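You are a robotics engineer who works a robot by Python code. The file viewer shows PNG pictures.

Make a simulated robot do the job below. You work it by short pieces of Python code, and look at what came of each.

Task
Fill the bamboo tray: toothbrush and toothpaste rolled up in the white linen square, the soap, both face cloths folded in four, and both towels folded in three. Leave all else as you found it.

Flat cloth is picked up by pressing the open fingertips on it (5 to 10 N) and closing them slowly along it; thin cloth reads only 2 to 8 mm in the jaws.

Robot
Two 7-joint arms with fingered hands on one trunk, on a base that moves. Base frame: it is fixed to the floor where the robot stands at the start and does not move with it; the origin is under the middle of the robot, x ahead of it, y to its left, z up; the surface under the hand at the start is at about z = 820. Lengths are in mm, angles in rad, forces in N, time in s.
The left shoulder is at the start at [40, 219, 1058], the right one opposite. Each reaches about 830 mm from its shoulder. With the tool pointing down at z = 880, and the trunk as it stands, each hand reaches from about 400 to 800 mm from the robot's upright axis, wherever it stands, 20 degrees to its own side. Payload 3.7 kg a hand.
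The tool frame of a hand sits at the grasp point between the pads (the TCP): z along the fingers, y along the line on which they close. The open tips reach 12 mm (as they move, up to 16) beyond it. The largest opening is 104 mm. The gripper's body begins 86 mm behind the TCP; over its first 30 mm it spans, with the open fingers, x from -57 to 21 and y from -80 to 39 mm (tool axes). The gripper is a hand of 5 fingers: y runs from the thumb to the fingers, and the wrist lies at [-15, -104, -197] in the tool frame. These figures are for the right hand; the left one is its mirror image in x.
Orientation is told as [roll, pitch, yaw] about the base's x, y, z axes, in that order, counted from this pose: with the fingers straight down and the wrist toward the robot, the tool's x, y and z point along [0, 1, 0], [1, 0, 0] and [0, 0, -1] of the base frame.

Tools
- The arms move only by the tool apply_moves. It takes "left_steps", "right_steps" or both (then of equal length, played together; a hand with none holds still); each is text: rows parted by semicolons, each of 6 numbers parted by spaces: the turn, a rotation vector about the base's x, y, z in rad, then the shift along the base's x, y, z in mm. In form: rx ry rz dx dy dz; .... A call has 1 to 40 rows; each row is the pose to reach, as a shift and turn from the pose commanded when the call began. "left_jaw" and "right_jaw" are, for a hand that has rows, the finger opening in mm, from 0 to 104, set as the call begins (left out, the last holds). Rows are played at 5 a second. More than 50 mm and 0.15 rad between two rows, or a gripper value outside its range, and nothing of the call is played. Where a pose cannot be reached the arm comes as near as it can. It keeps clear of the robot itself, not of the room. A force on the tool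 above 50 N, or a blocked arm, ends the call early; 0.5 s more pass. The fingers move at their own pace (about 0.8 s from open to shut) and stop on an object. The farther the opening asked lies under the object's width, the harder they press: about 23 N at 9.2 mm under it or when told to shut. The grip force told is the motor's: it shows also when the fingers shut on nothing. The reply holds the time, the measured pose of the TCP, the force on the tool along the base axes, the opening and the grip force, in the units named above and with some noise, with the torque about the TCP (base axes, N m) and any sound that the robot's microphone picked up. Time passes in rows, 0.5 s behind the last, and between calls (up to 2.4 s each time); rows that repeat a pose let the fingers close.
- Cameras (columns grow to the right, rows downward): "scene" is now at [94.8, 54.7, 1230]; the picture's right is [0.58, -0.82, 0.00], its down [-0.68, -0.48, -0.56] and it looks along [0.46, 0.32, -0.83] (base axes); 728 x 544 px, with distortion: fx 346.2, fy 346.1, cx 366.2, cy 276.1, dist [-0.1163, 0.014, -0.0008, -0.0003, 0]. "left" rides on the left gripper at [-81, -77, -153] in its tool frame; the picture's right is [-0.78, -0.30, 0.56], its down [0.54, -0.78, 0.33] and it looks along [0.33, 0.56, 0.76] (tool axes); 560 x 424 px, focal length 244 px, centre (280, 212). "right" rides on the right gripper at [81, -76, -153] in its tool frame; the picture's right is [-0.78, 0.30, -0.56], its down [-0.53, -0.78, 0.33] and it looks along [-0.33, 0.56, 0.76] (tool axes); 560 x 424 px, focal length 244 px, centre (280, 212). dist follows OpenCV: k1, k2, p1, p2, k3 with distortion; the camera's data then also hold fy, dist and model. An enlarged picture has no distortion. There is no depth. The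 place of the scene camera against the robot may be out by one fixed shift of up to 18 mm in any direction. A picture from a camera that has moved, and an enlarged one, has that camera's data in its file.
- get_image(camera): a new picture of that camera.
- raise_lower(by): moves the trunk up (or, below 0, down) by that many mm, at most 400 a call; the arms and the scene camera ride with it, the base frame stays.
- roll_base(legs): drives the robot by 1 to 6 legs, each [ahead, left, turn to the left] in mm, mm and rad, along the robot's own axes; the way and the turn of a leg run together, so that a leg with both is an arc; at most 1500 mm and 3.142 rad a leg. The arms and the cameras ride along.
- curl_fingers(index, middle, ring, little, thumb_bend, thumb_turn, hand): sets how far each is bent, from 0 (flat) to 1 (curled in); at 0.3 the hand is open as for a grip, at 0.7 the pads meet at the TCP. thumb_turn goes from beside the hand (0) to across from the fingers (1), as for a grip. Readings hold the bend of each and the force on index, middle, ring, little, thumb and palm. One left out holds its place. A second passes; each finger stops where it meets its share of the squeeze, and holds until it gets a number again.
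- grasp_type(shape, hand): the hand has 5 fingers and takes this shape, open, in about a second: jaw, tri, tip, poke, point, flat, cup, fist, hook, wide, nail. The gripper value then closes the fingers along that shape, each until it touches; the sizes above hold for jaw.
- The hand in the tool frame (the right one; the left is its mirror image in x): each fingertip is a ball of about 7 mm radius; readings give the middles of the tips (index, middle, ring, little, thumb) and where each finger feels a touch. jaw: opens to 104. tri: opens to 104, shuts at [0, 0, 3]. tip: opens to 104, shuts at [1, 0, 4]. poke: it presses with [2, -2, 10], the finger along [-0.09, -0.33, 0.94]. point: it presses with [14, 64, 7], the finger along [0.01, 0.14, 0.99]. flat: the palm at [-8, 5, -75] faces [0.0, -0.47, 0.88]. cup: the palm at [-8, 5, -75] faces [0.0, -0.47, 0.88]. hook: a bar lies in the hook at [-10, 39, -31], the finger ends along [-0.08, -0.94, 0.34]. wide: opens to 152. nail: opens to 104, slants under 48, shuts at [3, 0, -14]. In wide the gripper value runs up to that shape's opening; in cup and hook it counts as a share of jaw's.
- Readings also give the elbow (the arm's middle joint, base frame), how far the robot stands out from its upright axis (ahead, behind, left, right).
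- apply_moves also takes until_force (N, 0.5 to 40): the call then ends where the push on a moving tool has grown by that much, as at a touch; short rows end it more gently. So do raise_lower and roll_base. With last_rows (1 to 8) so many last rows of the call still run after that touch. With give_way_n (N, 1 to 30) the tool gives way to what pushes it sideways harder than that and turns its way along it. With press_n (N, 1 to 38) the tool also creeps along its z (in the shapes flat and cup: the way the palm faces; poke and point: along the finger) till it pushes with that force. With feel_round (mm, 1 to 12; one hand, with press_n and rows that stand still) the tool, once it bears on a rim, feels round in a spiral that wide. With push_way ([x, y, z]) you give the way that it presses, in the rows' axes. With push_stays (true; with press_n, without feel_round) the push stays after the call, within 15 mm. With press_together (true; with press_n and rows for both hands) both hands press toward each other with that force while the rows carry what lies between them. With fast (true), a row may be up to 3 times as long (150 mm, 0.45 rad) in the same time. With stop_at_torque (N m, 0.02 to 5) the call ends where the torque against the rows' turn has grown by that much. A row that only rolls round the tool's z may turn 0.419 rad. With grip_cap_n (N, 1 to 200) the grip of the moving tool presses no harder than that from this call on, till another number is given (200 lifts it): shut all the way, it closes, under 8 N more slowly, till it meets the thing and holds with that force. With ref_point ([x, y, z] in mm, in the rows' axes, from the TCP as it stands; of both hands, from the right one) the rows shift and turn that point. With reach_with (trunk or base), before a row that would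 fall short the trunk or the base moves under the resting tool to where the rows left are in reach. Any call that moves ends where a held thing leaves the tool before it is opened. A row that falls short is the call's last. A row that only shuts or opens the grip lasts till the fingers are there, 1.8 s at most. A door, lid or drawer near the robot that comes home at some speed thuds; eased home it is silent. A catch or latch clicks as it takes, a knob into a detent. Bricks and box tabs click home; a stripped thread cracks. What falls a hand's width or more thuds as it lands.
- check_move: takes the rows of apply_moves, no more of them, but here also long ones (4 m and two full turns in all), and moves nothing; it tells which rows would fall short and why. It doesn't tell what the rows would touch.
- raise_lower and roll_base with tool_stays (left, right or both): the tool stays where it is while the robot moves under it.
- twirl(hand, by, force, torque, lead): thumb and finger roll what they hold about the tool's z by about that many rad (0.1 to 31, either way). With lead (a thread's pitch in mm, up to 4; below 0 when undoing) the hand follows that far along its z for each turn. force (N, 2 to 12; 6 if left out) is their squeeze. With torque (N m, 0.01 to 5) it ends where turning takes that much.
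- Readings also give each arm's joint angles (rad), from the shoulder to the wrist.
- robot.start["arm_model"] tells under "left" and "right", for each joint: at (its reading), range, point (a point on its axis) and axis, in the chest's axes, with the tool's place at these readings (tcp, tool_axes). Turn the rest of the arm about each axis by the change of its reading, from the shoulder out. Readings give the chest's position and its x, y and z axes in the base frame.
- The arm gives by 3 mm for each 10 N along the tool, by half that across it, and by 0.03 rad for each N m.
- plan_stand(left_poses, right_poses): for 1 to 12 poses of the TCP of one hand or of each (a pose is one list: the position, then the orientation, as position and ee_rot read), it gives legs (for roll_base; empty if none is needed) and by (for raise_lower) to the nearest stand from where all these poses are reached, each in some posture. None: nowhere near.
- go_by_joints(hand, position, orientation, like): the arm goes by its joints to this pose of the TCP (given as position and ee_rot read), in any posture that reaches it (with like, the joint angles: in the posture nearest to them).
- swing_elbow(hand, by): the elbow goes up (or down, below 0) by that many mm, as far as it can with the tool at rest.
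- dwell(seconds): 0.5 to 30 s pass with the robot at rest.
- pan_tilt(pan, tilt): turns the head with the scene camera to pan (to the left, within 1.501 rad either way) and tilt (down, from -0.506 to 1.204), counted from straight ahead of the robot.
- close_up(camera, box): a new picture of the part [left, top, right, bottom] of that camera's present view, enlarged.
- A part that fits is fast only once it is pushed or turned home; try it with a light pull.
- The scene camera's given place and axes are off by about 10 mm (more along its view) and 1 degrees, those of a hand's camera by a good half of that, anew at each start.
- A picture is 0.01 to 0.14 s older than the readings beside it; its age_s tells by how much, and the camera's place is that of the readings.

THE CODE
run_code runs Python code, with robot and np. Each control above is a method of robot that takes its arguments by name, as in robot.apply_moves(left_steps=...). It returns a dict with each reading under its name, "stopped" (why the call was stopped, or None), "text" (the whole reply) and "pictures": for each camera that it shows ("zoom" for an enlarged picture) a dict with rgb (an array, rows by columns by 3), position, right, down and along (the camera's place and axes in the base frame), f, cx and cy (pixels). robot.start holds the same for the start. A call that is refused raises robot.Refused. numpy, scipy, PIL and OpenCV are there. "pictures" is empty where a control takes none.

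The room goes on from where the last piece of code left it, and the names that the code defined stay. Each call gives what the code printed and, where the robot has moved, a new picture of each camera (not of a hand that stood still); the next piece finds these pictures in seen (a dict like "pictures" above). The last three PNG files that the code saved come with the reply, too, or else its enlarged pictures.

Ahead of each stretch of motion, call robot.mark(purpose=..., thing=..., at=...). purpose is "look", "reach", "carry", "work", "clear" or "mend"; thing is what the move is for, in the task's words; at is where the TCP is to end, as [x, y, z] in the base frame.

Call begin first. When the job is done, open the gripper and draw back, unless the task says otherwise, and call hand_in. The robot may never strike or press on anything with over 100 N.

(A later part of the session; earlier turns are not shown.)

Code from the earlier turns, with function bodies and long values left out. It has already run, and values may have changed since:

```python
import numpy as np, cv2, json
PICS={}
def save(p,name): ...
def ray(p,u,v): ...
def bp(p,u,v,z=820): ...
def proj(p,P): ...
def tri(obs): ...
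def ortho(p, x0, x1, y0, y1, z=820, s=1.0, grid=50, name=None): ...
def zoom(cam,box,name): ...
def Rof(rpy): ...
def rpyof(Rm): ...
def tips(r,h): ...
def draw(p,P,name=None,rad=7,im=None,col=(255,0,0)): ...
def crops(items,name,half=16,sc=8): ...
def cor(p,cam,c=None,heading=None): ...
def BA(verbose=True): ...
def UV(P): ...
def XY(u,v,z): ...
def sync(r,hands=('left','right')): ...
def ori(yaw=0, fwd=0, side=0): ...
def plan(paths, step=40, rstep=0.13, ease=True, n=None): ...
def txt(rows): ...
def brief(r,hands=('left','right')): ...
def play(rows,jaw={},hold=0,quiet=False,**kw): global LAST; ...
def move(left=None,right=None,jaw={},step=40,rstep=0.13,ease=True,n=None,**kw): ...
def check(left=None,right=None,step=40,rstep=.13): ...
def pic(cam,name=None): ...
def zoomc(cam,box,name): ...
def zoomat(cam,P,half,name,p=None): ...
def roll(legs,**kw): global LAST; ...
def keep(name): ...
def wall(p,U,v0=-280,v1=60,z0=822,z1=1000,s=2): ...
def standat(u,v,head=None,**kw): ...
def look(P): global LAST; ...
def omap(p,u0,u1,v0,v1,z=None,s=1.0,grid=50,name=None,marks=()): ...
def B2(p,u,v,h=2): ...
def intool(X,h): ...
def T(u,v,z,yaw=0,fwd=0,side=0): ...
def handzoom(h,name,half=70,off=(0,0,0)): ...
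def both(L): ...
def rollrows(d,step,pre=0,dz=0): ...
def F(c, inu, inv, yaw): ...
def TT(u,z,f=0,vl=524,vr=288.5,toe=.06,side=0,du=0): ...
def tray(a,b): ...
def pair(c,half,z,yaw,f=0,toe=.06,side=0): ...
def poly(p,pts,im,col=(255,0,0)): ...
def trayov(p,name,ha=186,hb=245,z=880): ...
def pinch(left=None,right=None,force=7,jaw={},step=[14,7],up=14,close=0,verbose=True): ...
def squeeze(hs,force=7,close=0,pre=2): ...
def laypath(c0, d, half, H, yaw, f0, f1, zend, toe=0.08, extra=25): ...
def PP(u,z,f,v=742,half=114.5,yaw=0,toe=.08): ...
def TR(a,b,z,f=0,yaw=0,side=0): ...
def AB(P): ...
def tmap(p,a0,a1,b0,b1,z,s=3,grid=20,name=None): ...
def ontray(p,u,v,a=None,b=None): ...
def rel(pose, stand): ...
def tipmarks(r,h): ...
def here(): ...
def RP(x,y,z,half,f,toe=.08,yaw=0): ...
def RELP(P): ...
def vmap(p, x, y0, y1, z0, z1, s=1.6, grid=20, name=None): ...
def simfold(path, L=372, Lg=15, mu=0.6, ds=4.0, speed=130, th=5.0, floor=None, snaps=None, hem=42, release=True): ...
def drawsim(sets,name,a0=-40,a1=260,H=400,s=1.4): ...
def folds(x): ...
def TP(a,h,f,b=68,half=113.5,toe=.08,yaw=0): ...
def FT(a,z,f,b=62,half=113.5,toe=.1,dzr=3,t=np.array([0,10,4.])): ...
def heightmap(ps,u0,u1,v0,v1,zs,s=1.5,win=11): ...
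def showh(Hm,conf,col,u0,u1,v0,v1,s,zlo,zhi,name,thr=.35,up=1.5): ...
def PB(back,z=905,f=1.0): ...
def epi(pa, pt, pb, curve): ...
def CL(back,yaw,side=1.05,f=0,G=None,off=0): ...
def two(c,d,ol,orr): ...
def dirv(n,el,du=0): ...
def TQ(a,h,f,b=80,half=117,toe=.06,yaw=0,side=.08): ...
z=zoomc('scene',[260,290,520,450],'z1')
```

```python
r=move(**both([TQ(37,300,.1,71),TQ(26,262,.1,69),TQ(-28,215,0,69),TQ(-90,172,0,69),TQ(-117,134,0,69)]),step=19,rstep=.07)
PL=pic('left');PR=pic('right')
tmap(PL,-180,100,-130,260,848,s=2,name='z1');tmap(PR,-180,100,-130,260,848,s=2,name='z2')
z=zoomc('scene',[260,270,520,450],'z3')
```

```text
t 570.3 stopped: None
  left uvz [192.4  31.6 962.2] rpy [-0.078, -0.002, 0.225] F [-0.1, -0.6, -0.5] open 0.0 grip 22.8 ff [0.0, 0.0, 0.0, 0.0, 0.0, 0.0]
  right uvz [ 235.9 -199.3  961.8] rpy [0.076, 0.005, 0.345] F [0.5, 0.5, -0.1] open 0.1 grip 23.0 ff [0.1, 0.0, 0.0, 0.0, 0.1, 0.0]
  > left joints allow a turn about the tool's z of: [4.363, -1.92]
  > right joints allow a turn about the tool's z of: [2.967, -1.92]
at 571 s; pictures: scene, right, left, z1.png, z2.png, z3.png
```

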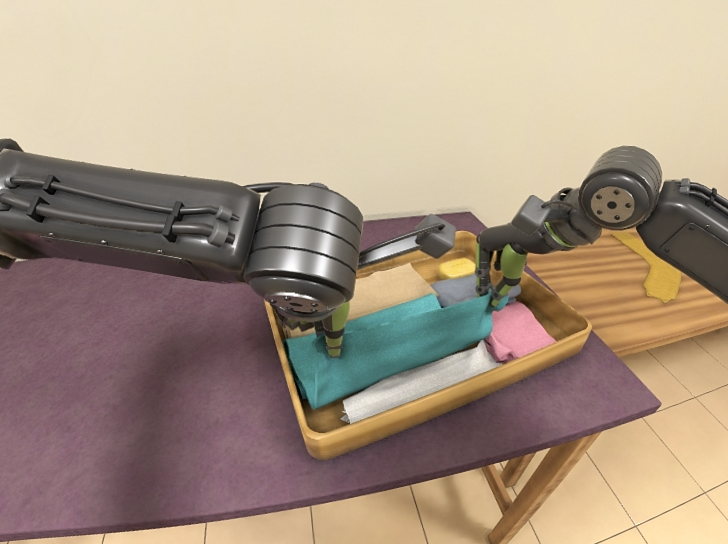

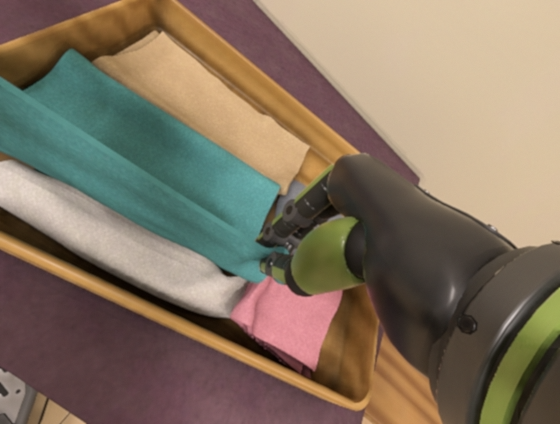

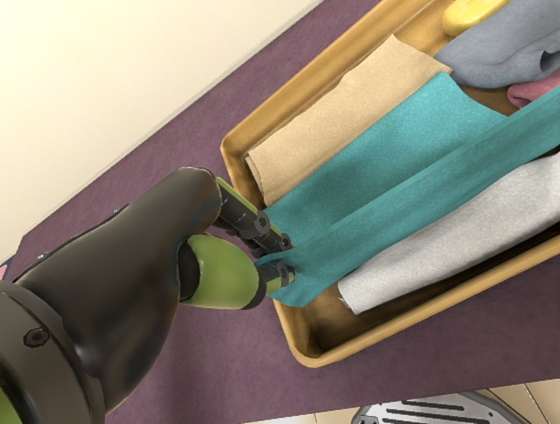

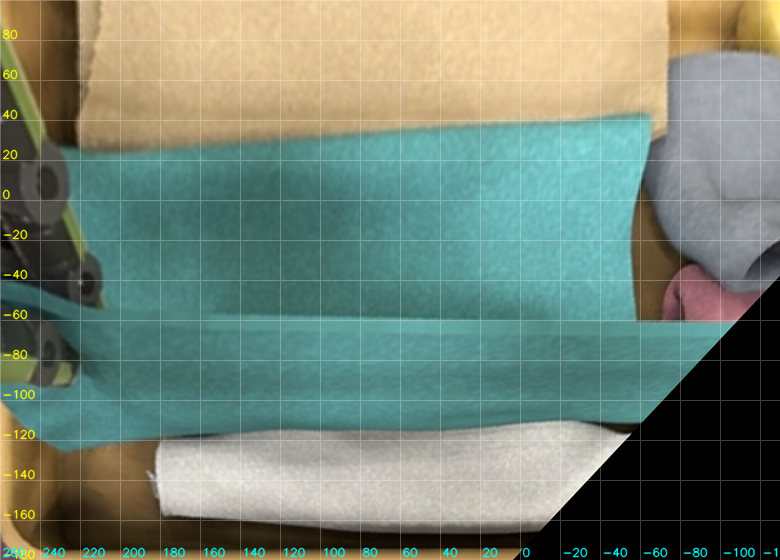

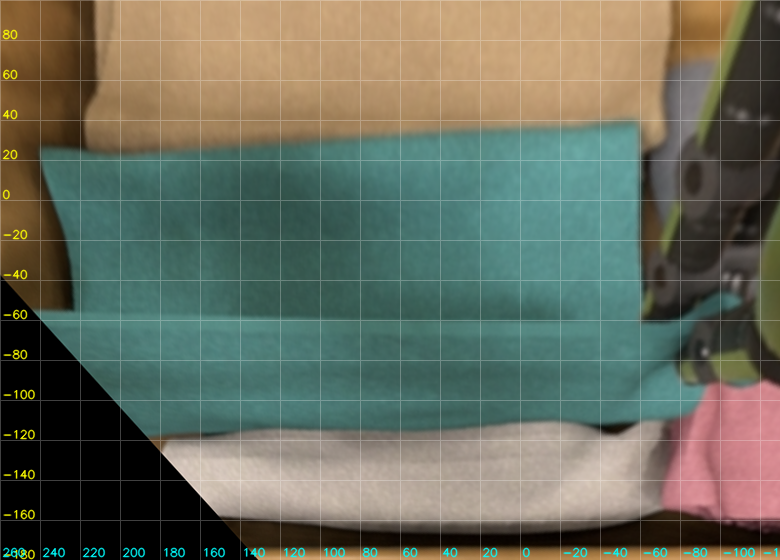

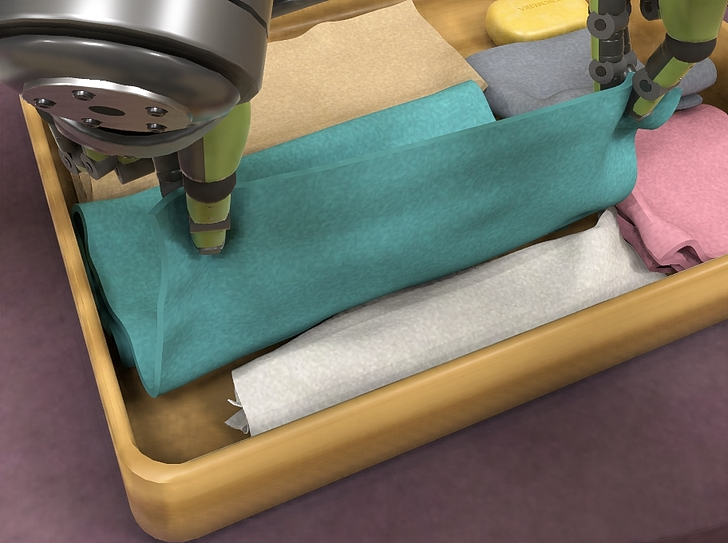

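```python
r=move(**both([TQ(-111,100,-.1,69),TQ(-62,70,-.25,69),TQ(4,50,-.45,69)]),step=16,rstep=.07)
PL=pic('left');PR=pic('right')
tmap(PL,-180,100,-130,260,848,s=2,name='z1');tmap(PR,-180,100,-130,260,848,s=2,name='z2')
z=zoomc('scene',[260,270,520,450],'z3')
```

```text
t 574.0 stopped: None
  left uvz [311.   54.1 878.6] rpy [-0.085, 0.452, 0.222] F [0.0, 0.6, -0.2] open 0.0 grip 23.2 ff [0.1, 0.0, 0.0, 0.0, 0.0, 0.0]
  right uvz [ 355.9 -177.1  878.7] rpy [0.074, 0.448, 0.345] F [-0.9, 0.5, 0.4] open 0.1 grip 23.2 ff [0.0, 0.1, 0.1, 0.0, 0.1, 0.0]
  > left joints allow a turn about the tool's z of: [2.094, -1.222]
  > right joints allow a turn about the tool's z of: [1.047, -0.175]
at 574 s; pictures: scene, right, left, z1.png, z2.png, z3.png
```

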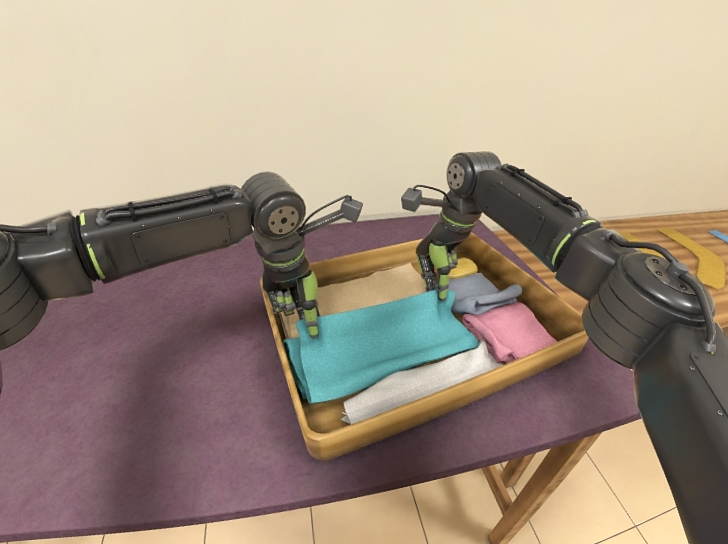

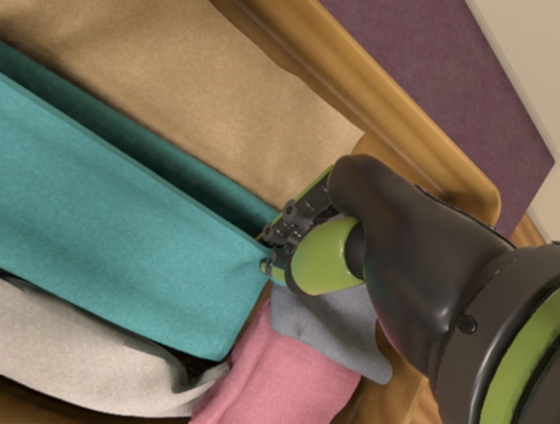

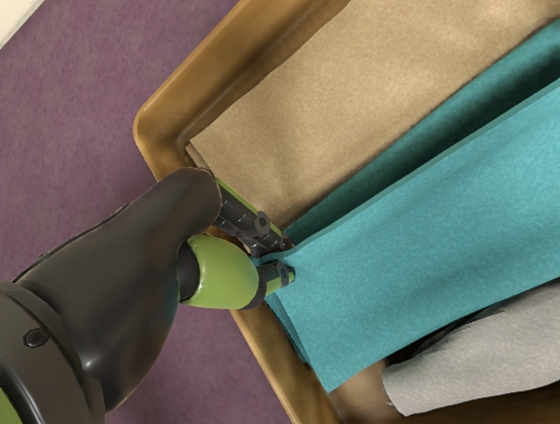

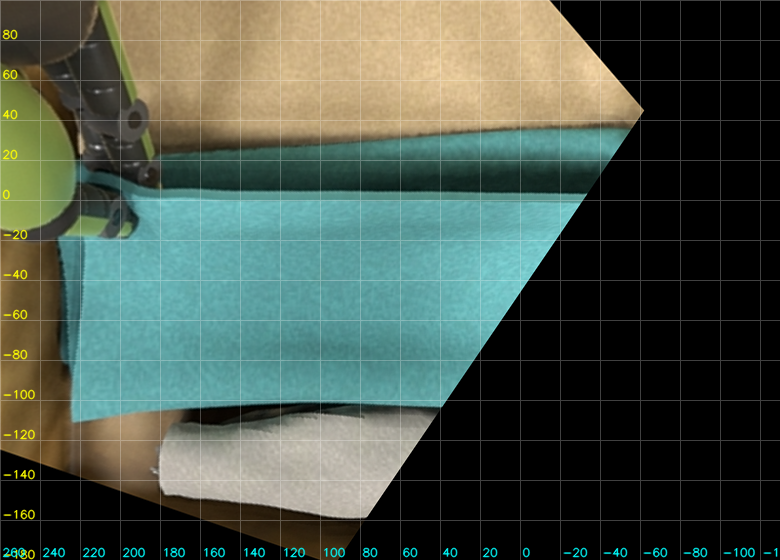

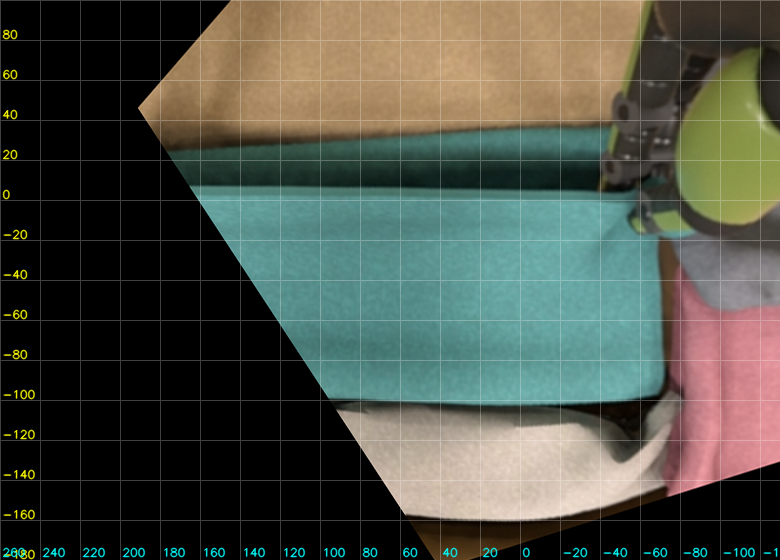

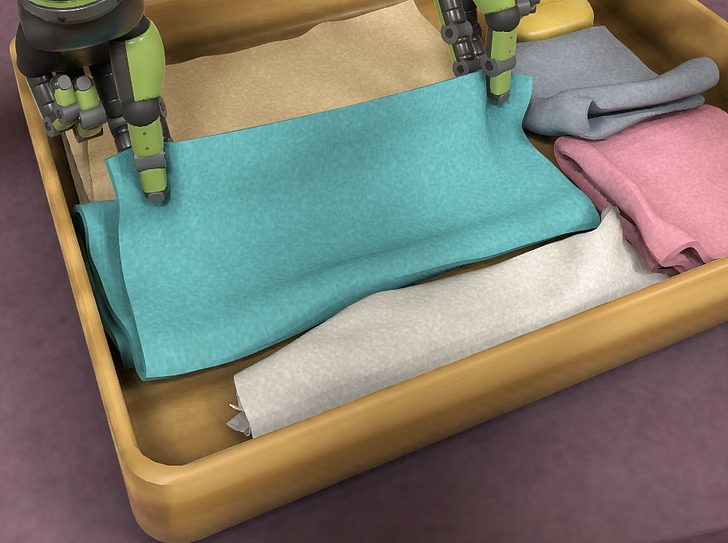

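```python
robot.mark(purpose='clear',thing='teal towel',at=list(map(float,RP(440,0,1040,230,0)['right'][0])))
r=move(**both([TQ(10,50,-.45,69)]),n=3,jaw={'left':18,'right':18},quiet=True)
r=move(**both([TQ(30,66,-.4,69),TQ(48,105,-.25,69,122),RP(560,0,1010,165,0,.08,.2),RP(450,0,1050,240,0.1,.15)]),step=[12,25,38,42])
z=zoomc('scene',[250,220,610,480],'z1')
tmap(z,-200,200,-260,260,848,s=1.7,name='z2')
```

```text
t 578.3 stopped: None
  left uvz [ 265.8  230.9 1051.2] rpy [-0.002, -0.1, -0.258] F [0.3, 0.2, -0.2] open 19.0 grip 0.1 ff [0.1, 0.0, 0.0, 0.1, 0.1, 0.1]
  right uvz [ 166.5 -239.2 1050.1] rpy [-0.001, -0.101, 0.047] F [-0.5, 0.2, 0.4] open 19.1 grip 0.0 ff [0.0, 0.0, 0.0, 0.0, 0.0, 0.1]
  > left joints allow a turn about the tool's z of: [2.967, -2.618]
  > right joints allow a turn about the tool's z of: [2.618, -3.316]
at 578 s; pictures: scene, right, left, z1.png, z2.png
```

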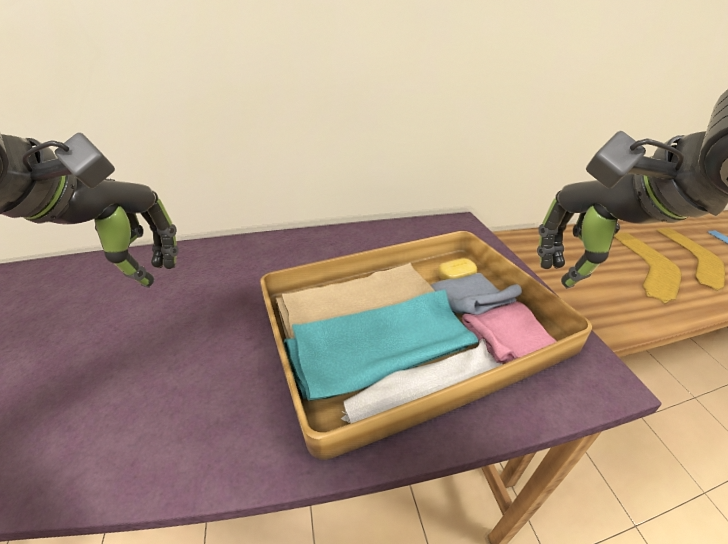

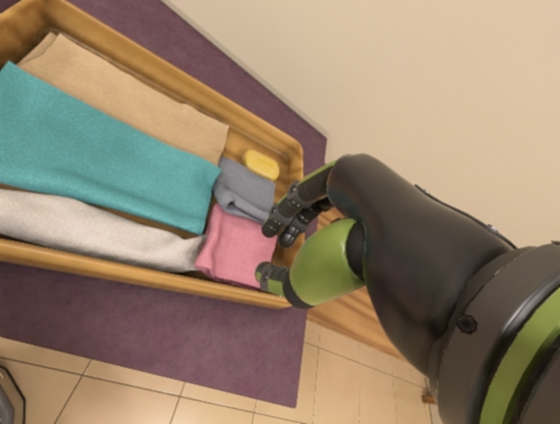

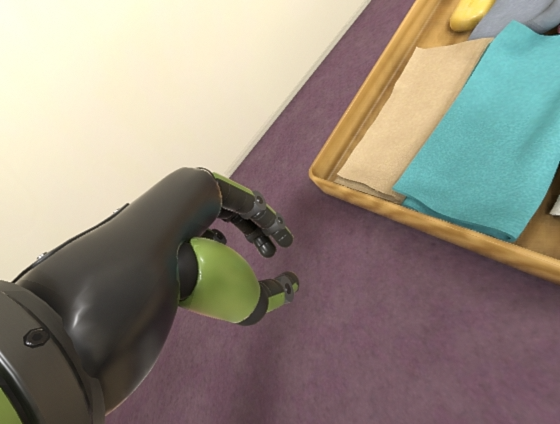

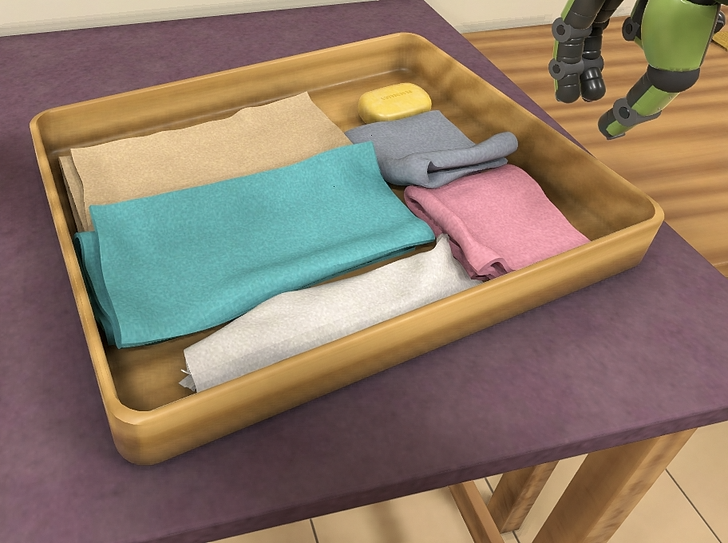

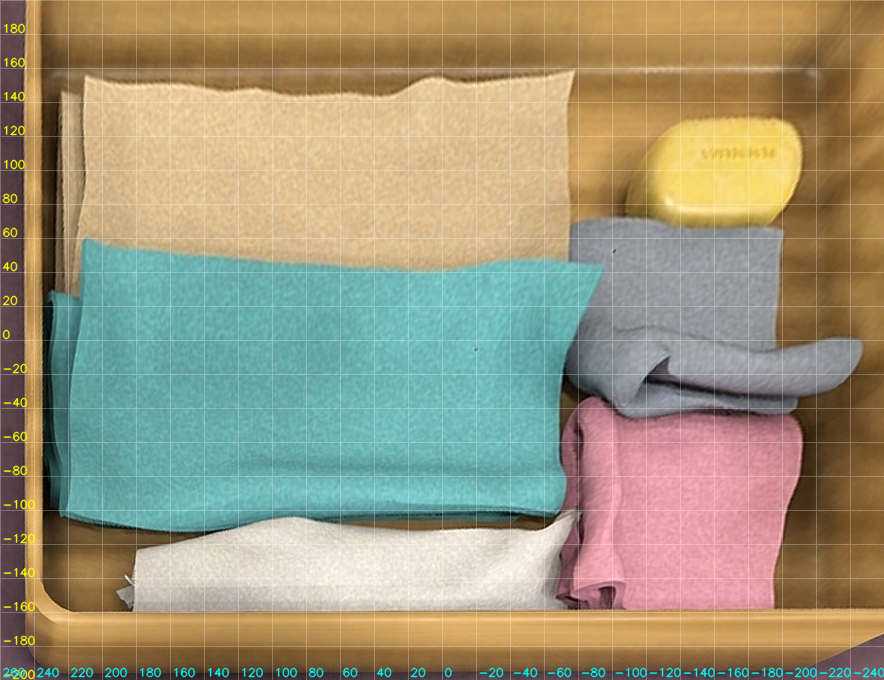

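```python
K=keep('end1')
SL=zoomc('scene',[270,305,390,425],'z1')
LL=zoomc('left',[370,140,560,284],'z2')
SR=zoomc('scene',[325,390,385,435],'z3')
```

```text
at 578 s; pictures: z1.png, z2.png, z3.png
```

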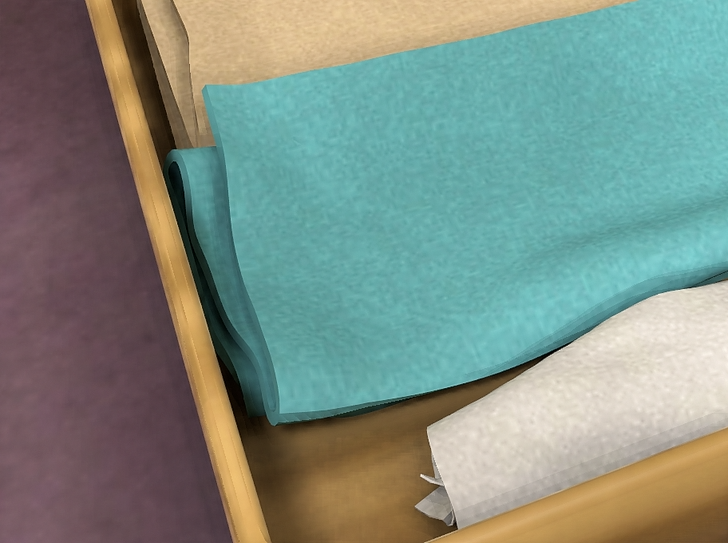

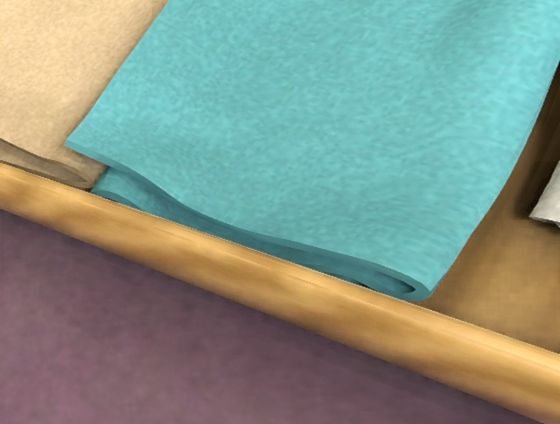

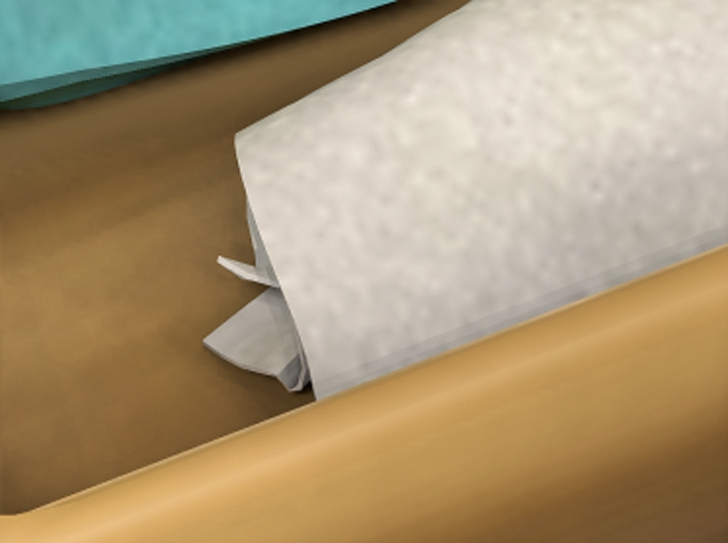

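```python
S2=zoomc('scene',[420,255,570,375],'z1')
R2=zoomc('right',[150,140,320,300],'z2')
R3=zoomc('right',[0,150,230,300],'z3')
```

```text
at 578 s; pictures: z1.png, z2.png, z3.png
```

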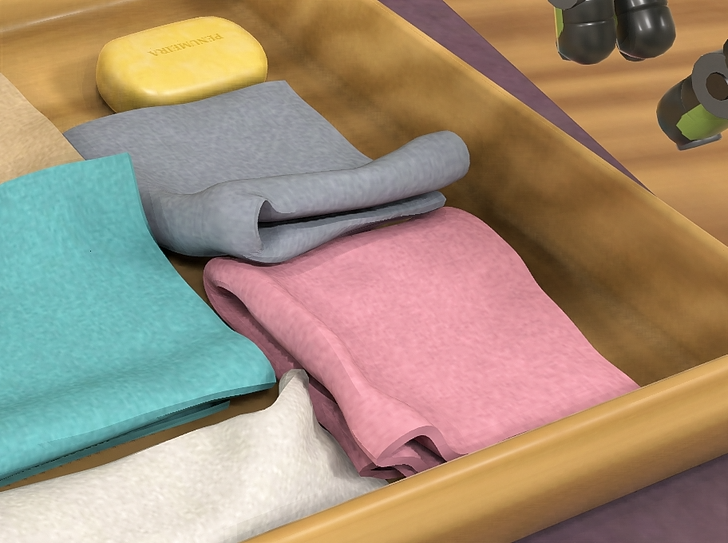

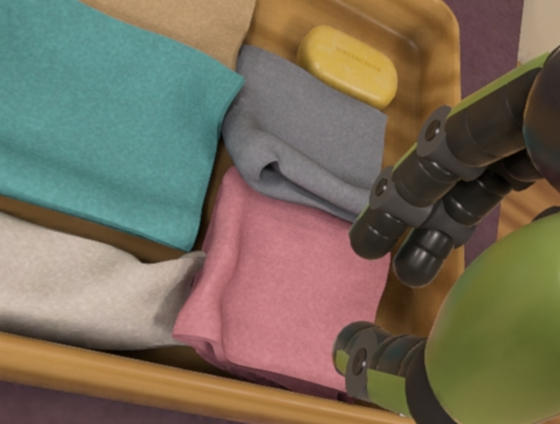

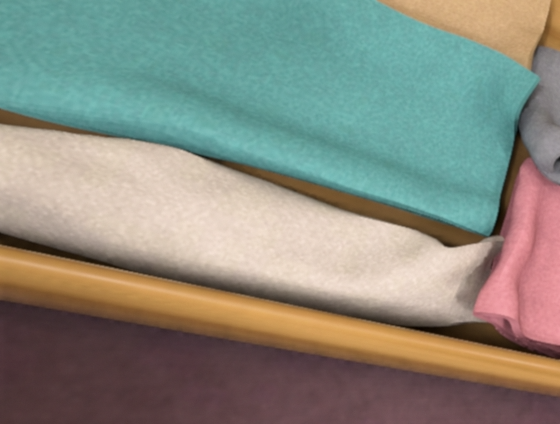

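```python
for nm,s,l in [('top corner L',(204,87),(66,146)),('far crease L',(172,153),(92,187)),('near crease L',(275,418),(425,296))]:
    X,res=tri([(SL,*s),(LL,*l)]);print(nm,AB(X),np.round(res,1))
for nm,s,l in [('teal top corner R',(130,155),(243,77)),('teal near crease R',(276,384),(192,249)),('blue far R',(286,81),(385,114)),('blue far L',(65,132),(244,46)),('blue loop',(262,207),(270,163)),('pink far L',(210,262),(233,168))]:
    X,res=tri([(S2,*s),(R2,*l)]);print(nm,AB(X),np.round(res,1))
q=cor(PICS['blue6_right'],'right');q2=cor(PICS['blue6_scene'],'scene')
X,res=tri([(S2,468,155),(q,141,79)]);print('tube end',AB(X),res)
X,res=tri([(S2,443,200),(q,133,90)]);print('lower end',AB(X),res)
```

```text
top corner L [ 34.4 214.8 868.9] [2.2 2.2]
far crease L [ 14.5 230.3 861.5] [0.6 0.6]
near crease L [-106.   224.5  853.8] [1. 1.]
teal top corner R [ 12.5 -72.2 875.5] [0.1 0.1]
teal near crease R [-94.9 -75.6 836.8] [0.2 0.2]
blue far R [  60.9 -198.3  850.3] [0.1 0.1]
blue far L [ 65.3 -76.  848.7] [1.6 1.6]
blue loop [-45.4 -97.5 881.3] [1. 1.]
pink far L [-35.  -86.7 846.5] [1.3 1.3]
tube end [ -43.6 -207.8  875.2] [np.float64(0.07334608896959545), np.float64(0.07334608896955884)]
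lower end [ -44.9 -199.9  853.3] [np.float64(0.2428112997418848), np.float64(0.24281129974174318)]
at 578 s; pictures: none, as the robot has not moved
```

```python
w=RP(395,0,1080,270,0.1,.15)
robot.mark(purpose='clear',thing='bamboo tray',at=list(map(float,w['right'][0])))
r=move(**both([w]),jaw={'left':100,'right':100},step=20)
z=zoomc('scene',[250,220,610,480],'z1')
```

```text
t 580.3 stopped: None
  left uvz [ 215.9  272.7 1080.4] rpy [-0.002, -0.1, -0.256] F [-0.5, -0.5, -0.1] open 97.3 grip 0.1 ff [0.0, 0.0, 0.0, 0.1, 0.0, 0.0]
  right uvz [ 107.4 -257.  1078.8] rpy [-0.001, -0.099, 0.047] F [-0.4, -0.1, -0.5] open 96.2 grip 0.0 ff [0.0, 0.0, 0.0, 0.0, 0.1, 0.0]
  > left joints allow a turn about the tool's z of: [2.793, -2.618]
  > right joints allow a turn about the tool's z of: [2.618, -2.967]
at 580 s; pictures: scene, right, left, z1.png
```

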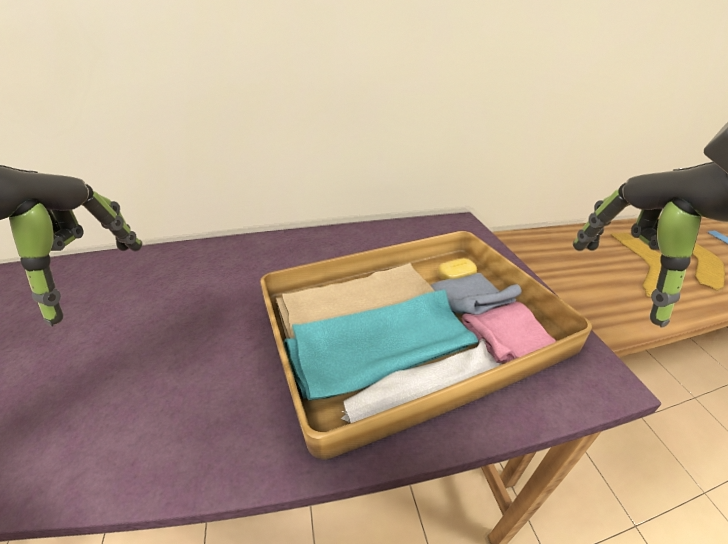

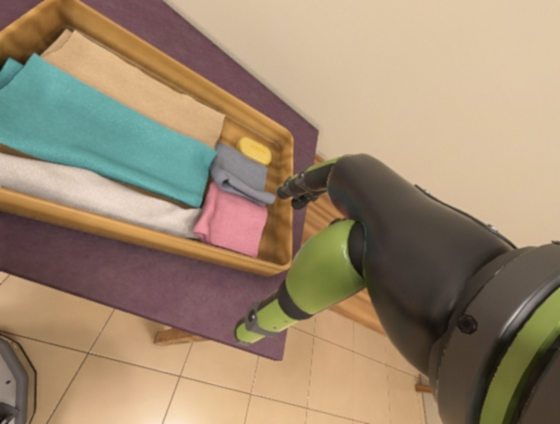

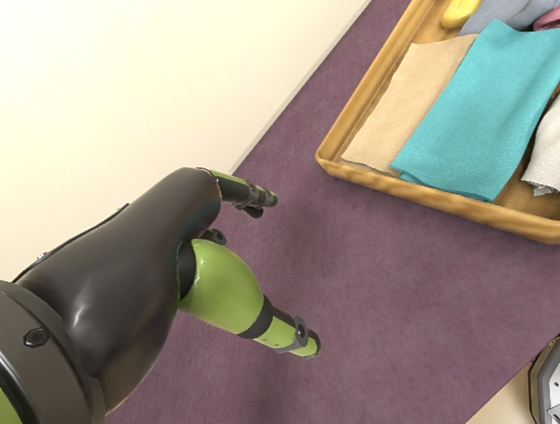

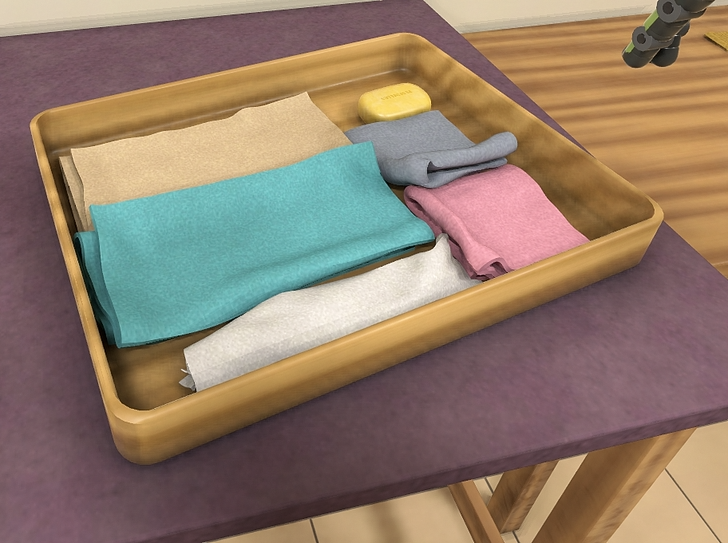

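Request:
hand_in()

```text
Handed in.
```

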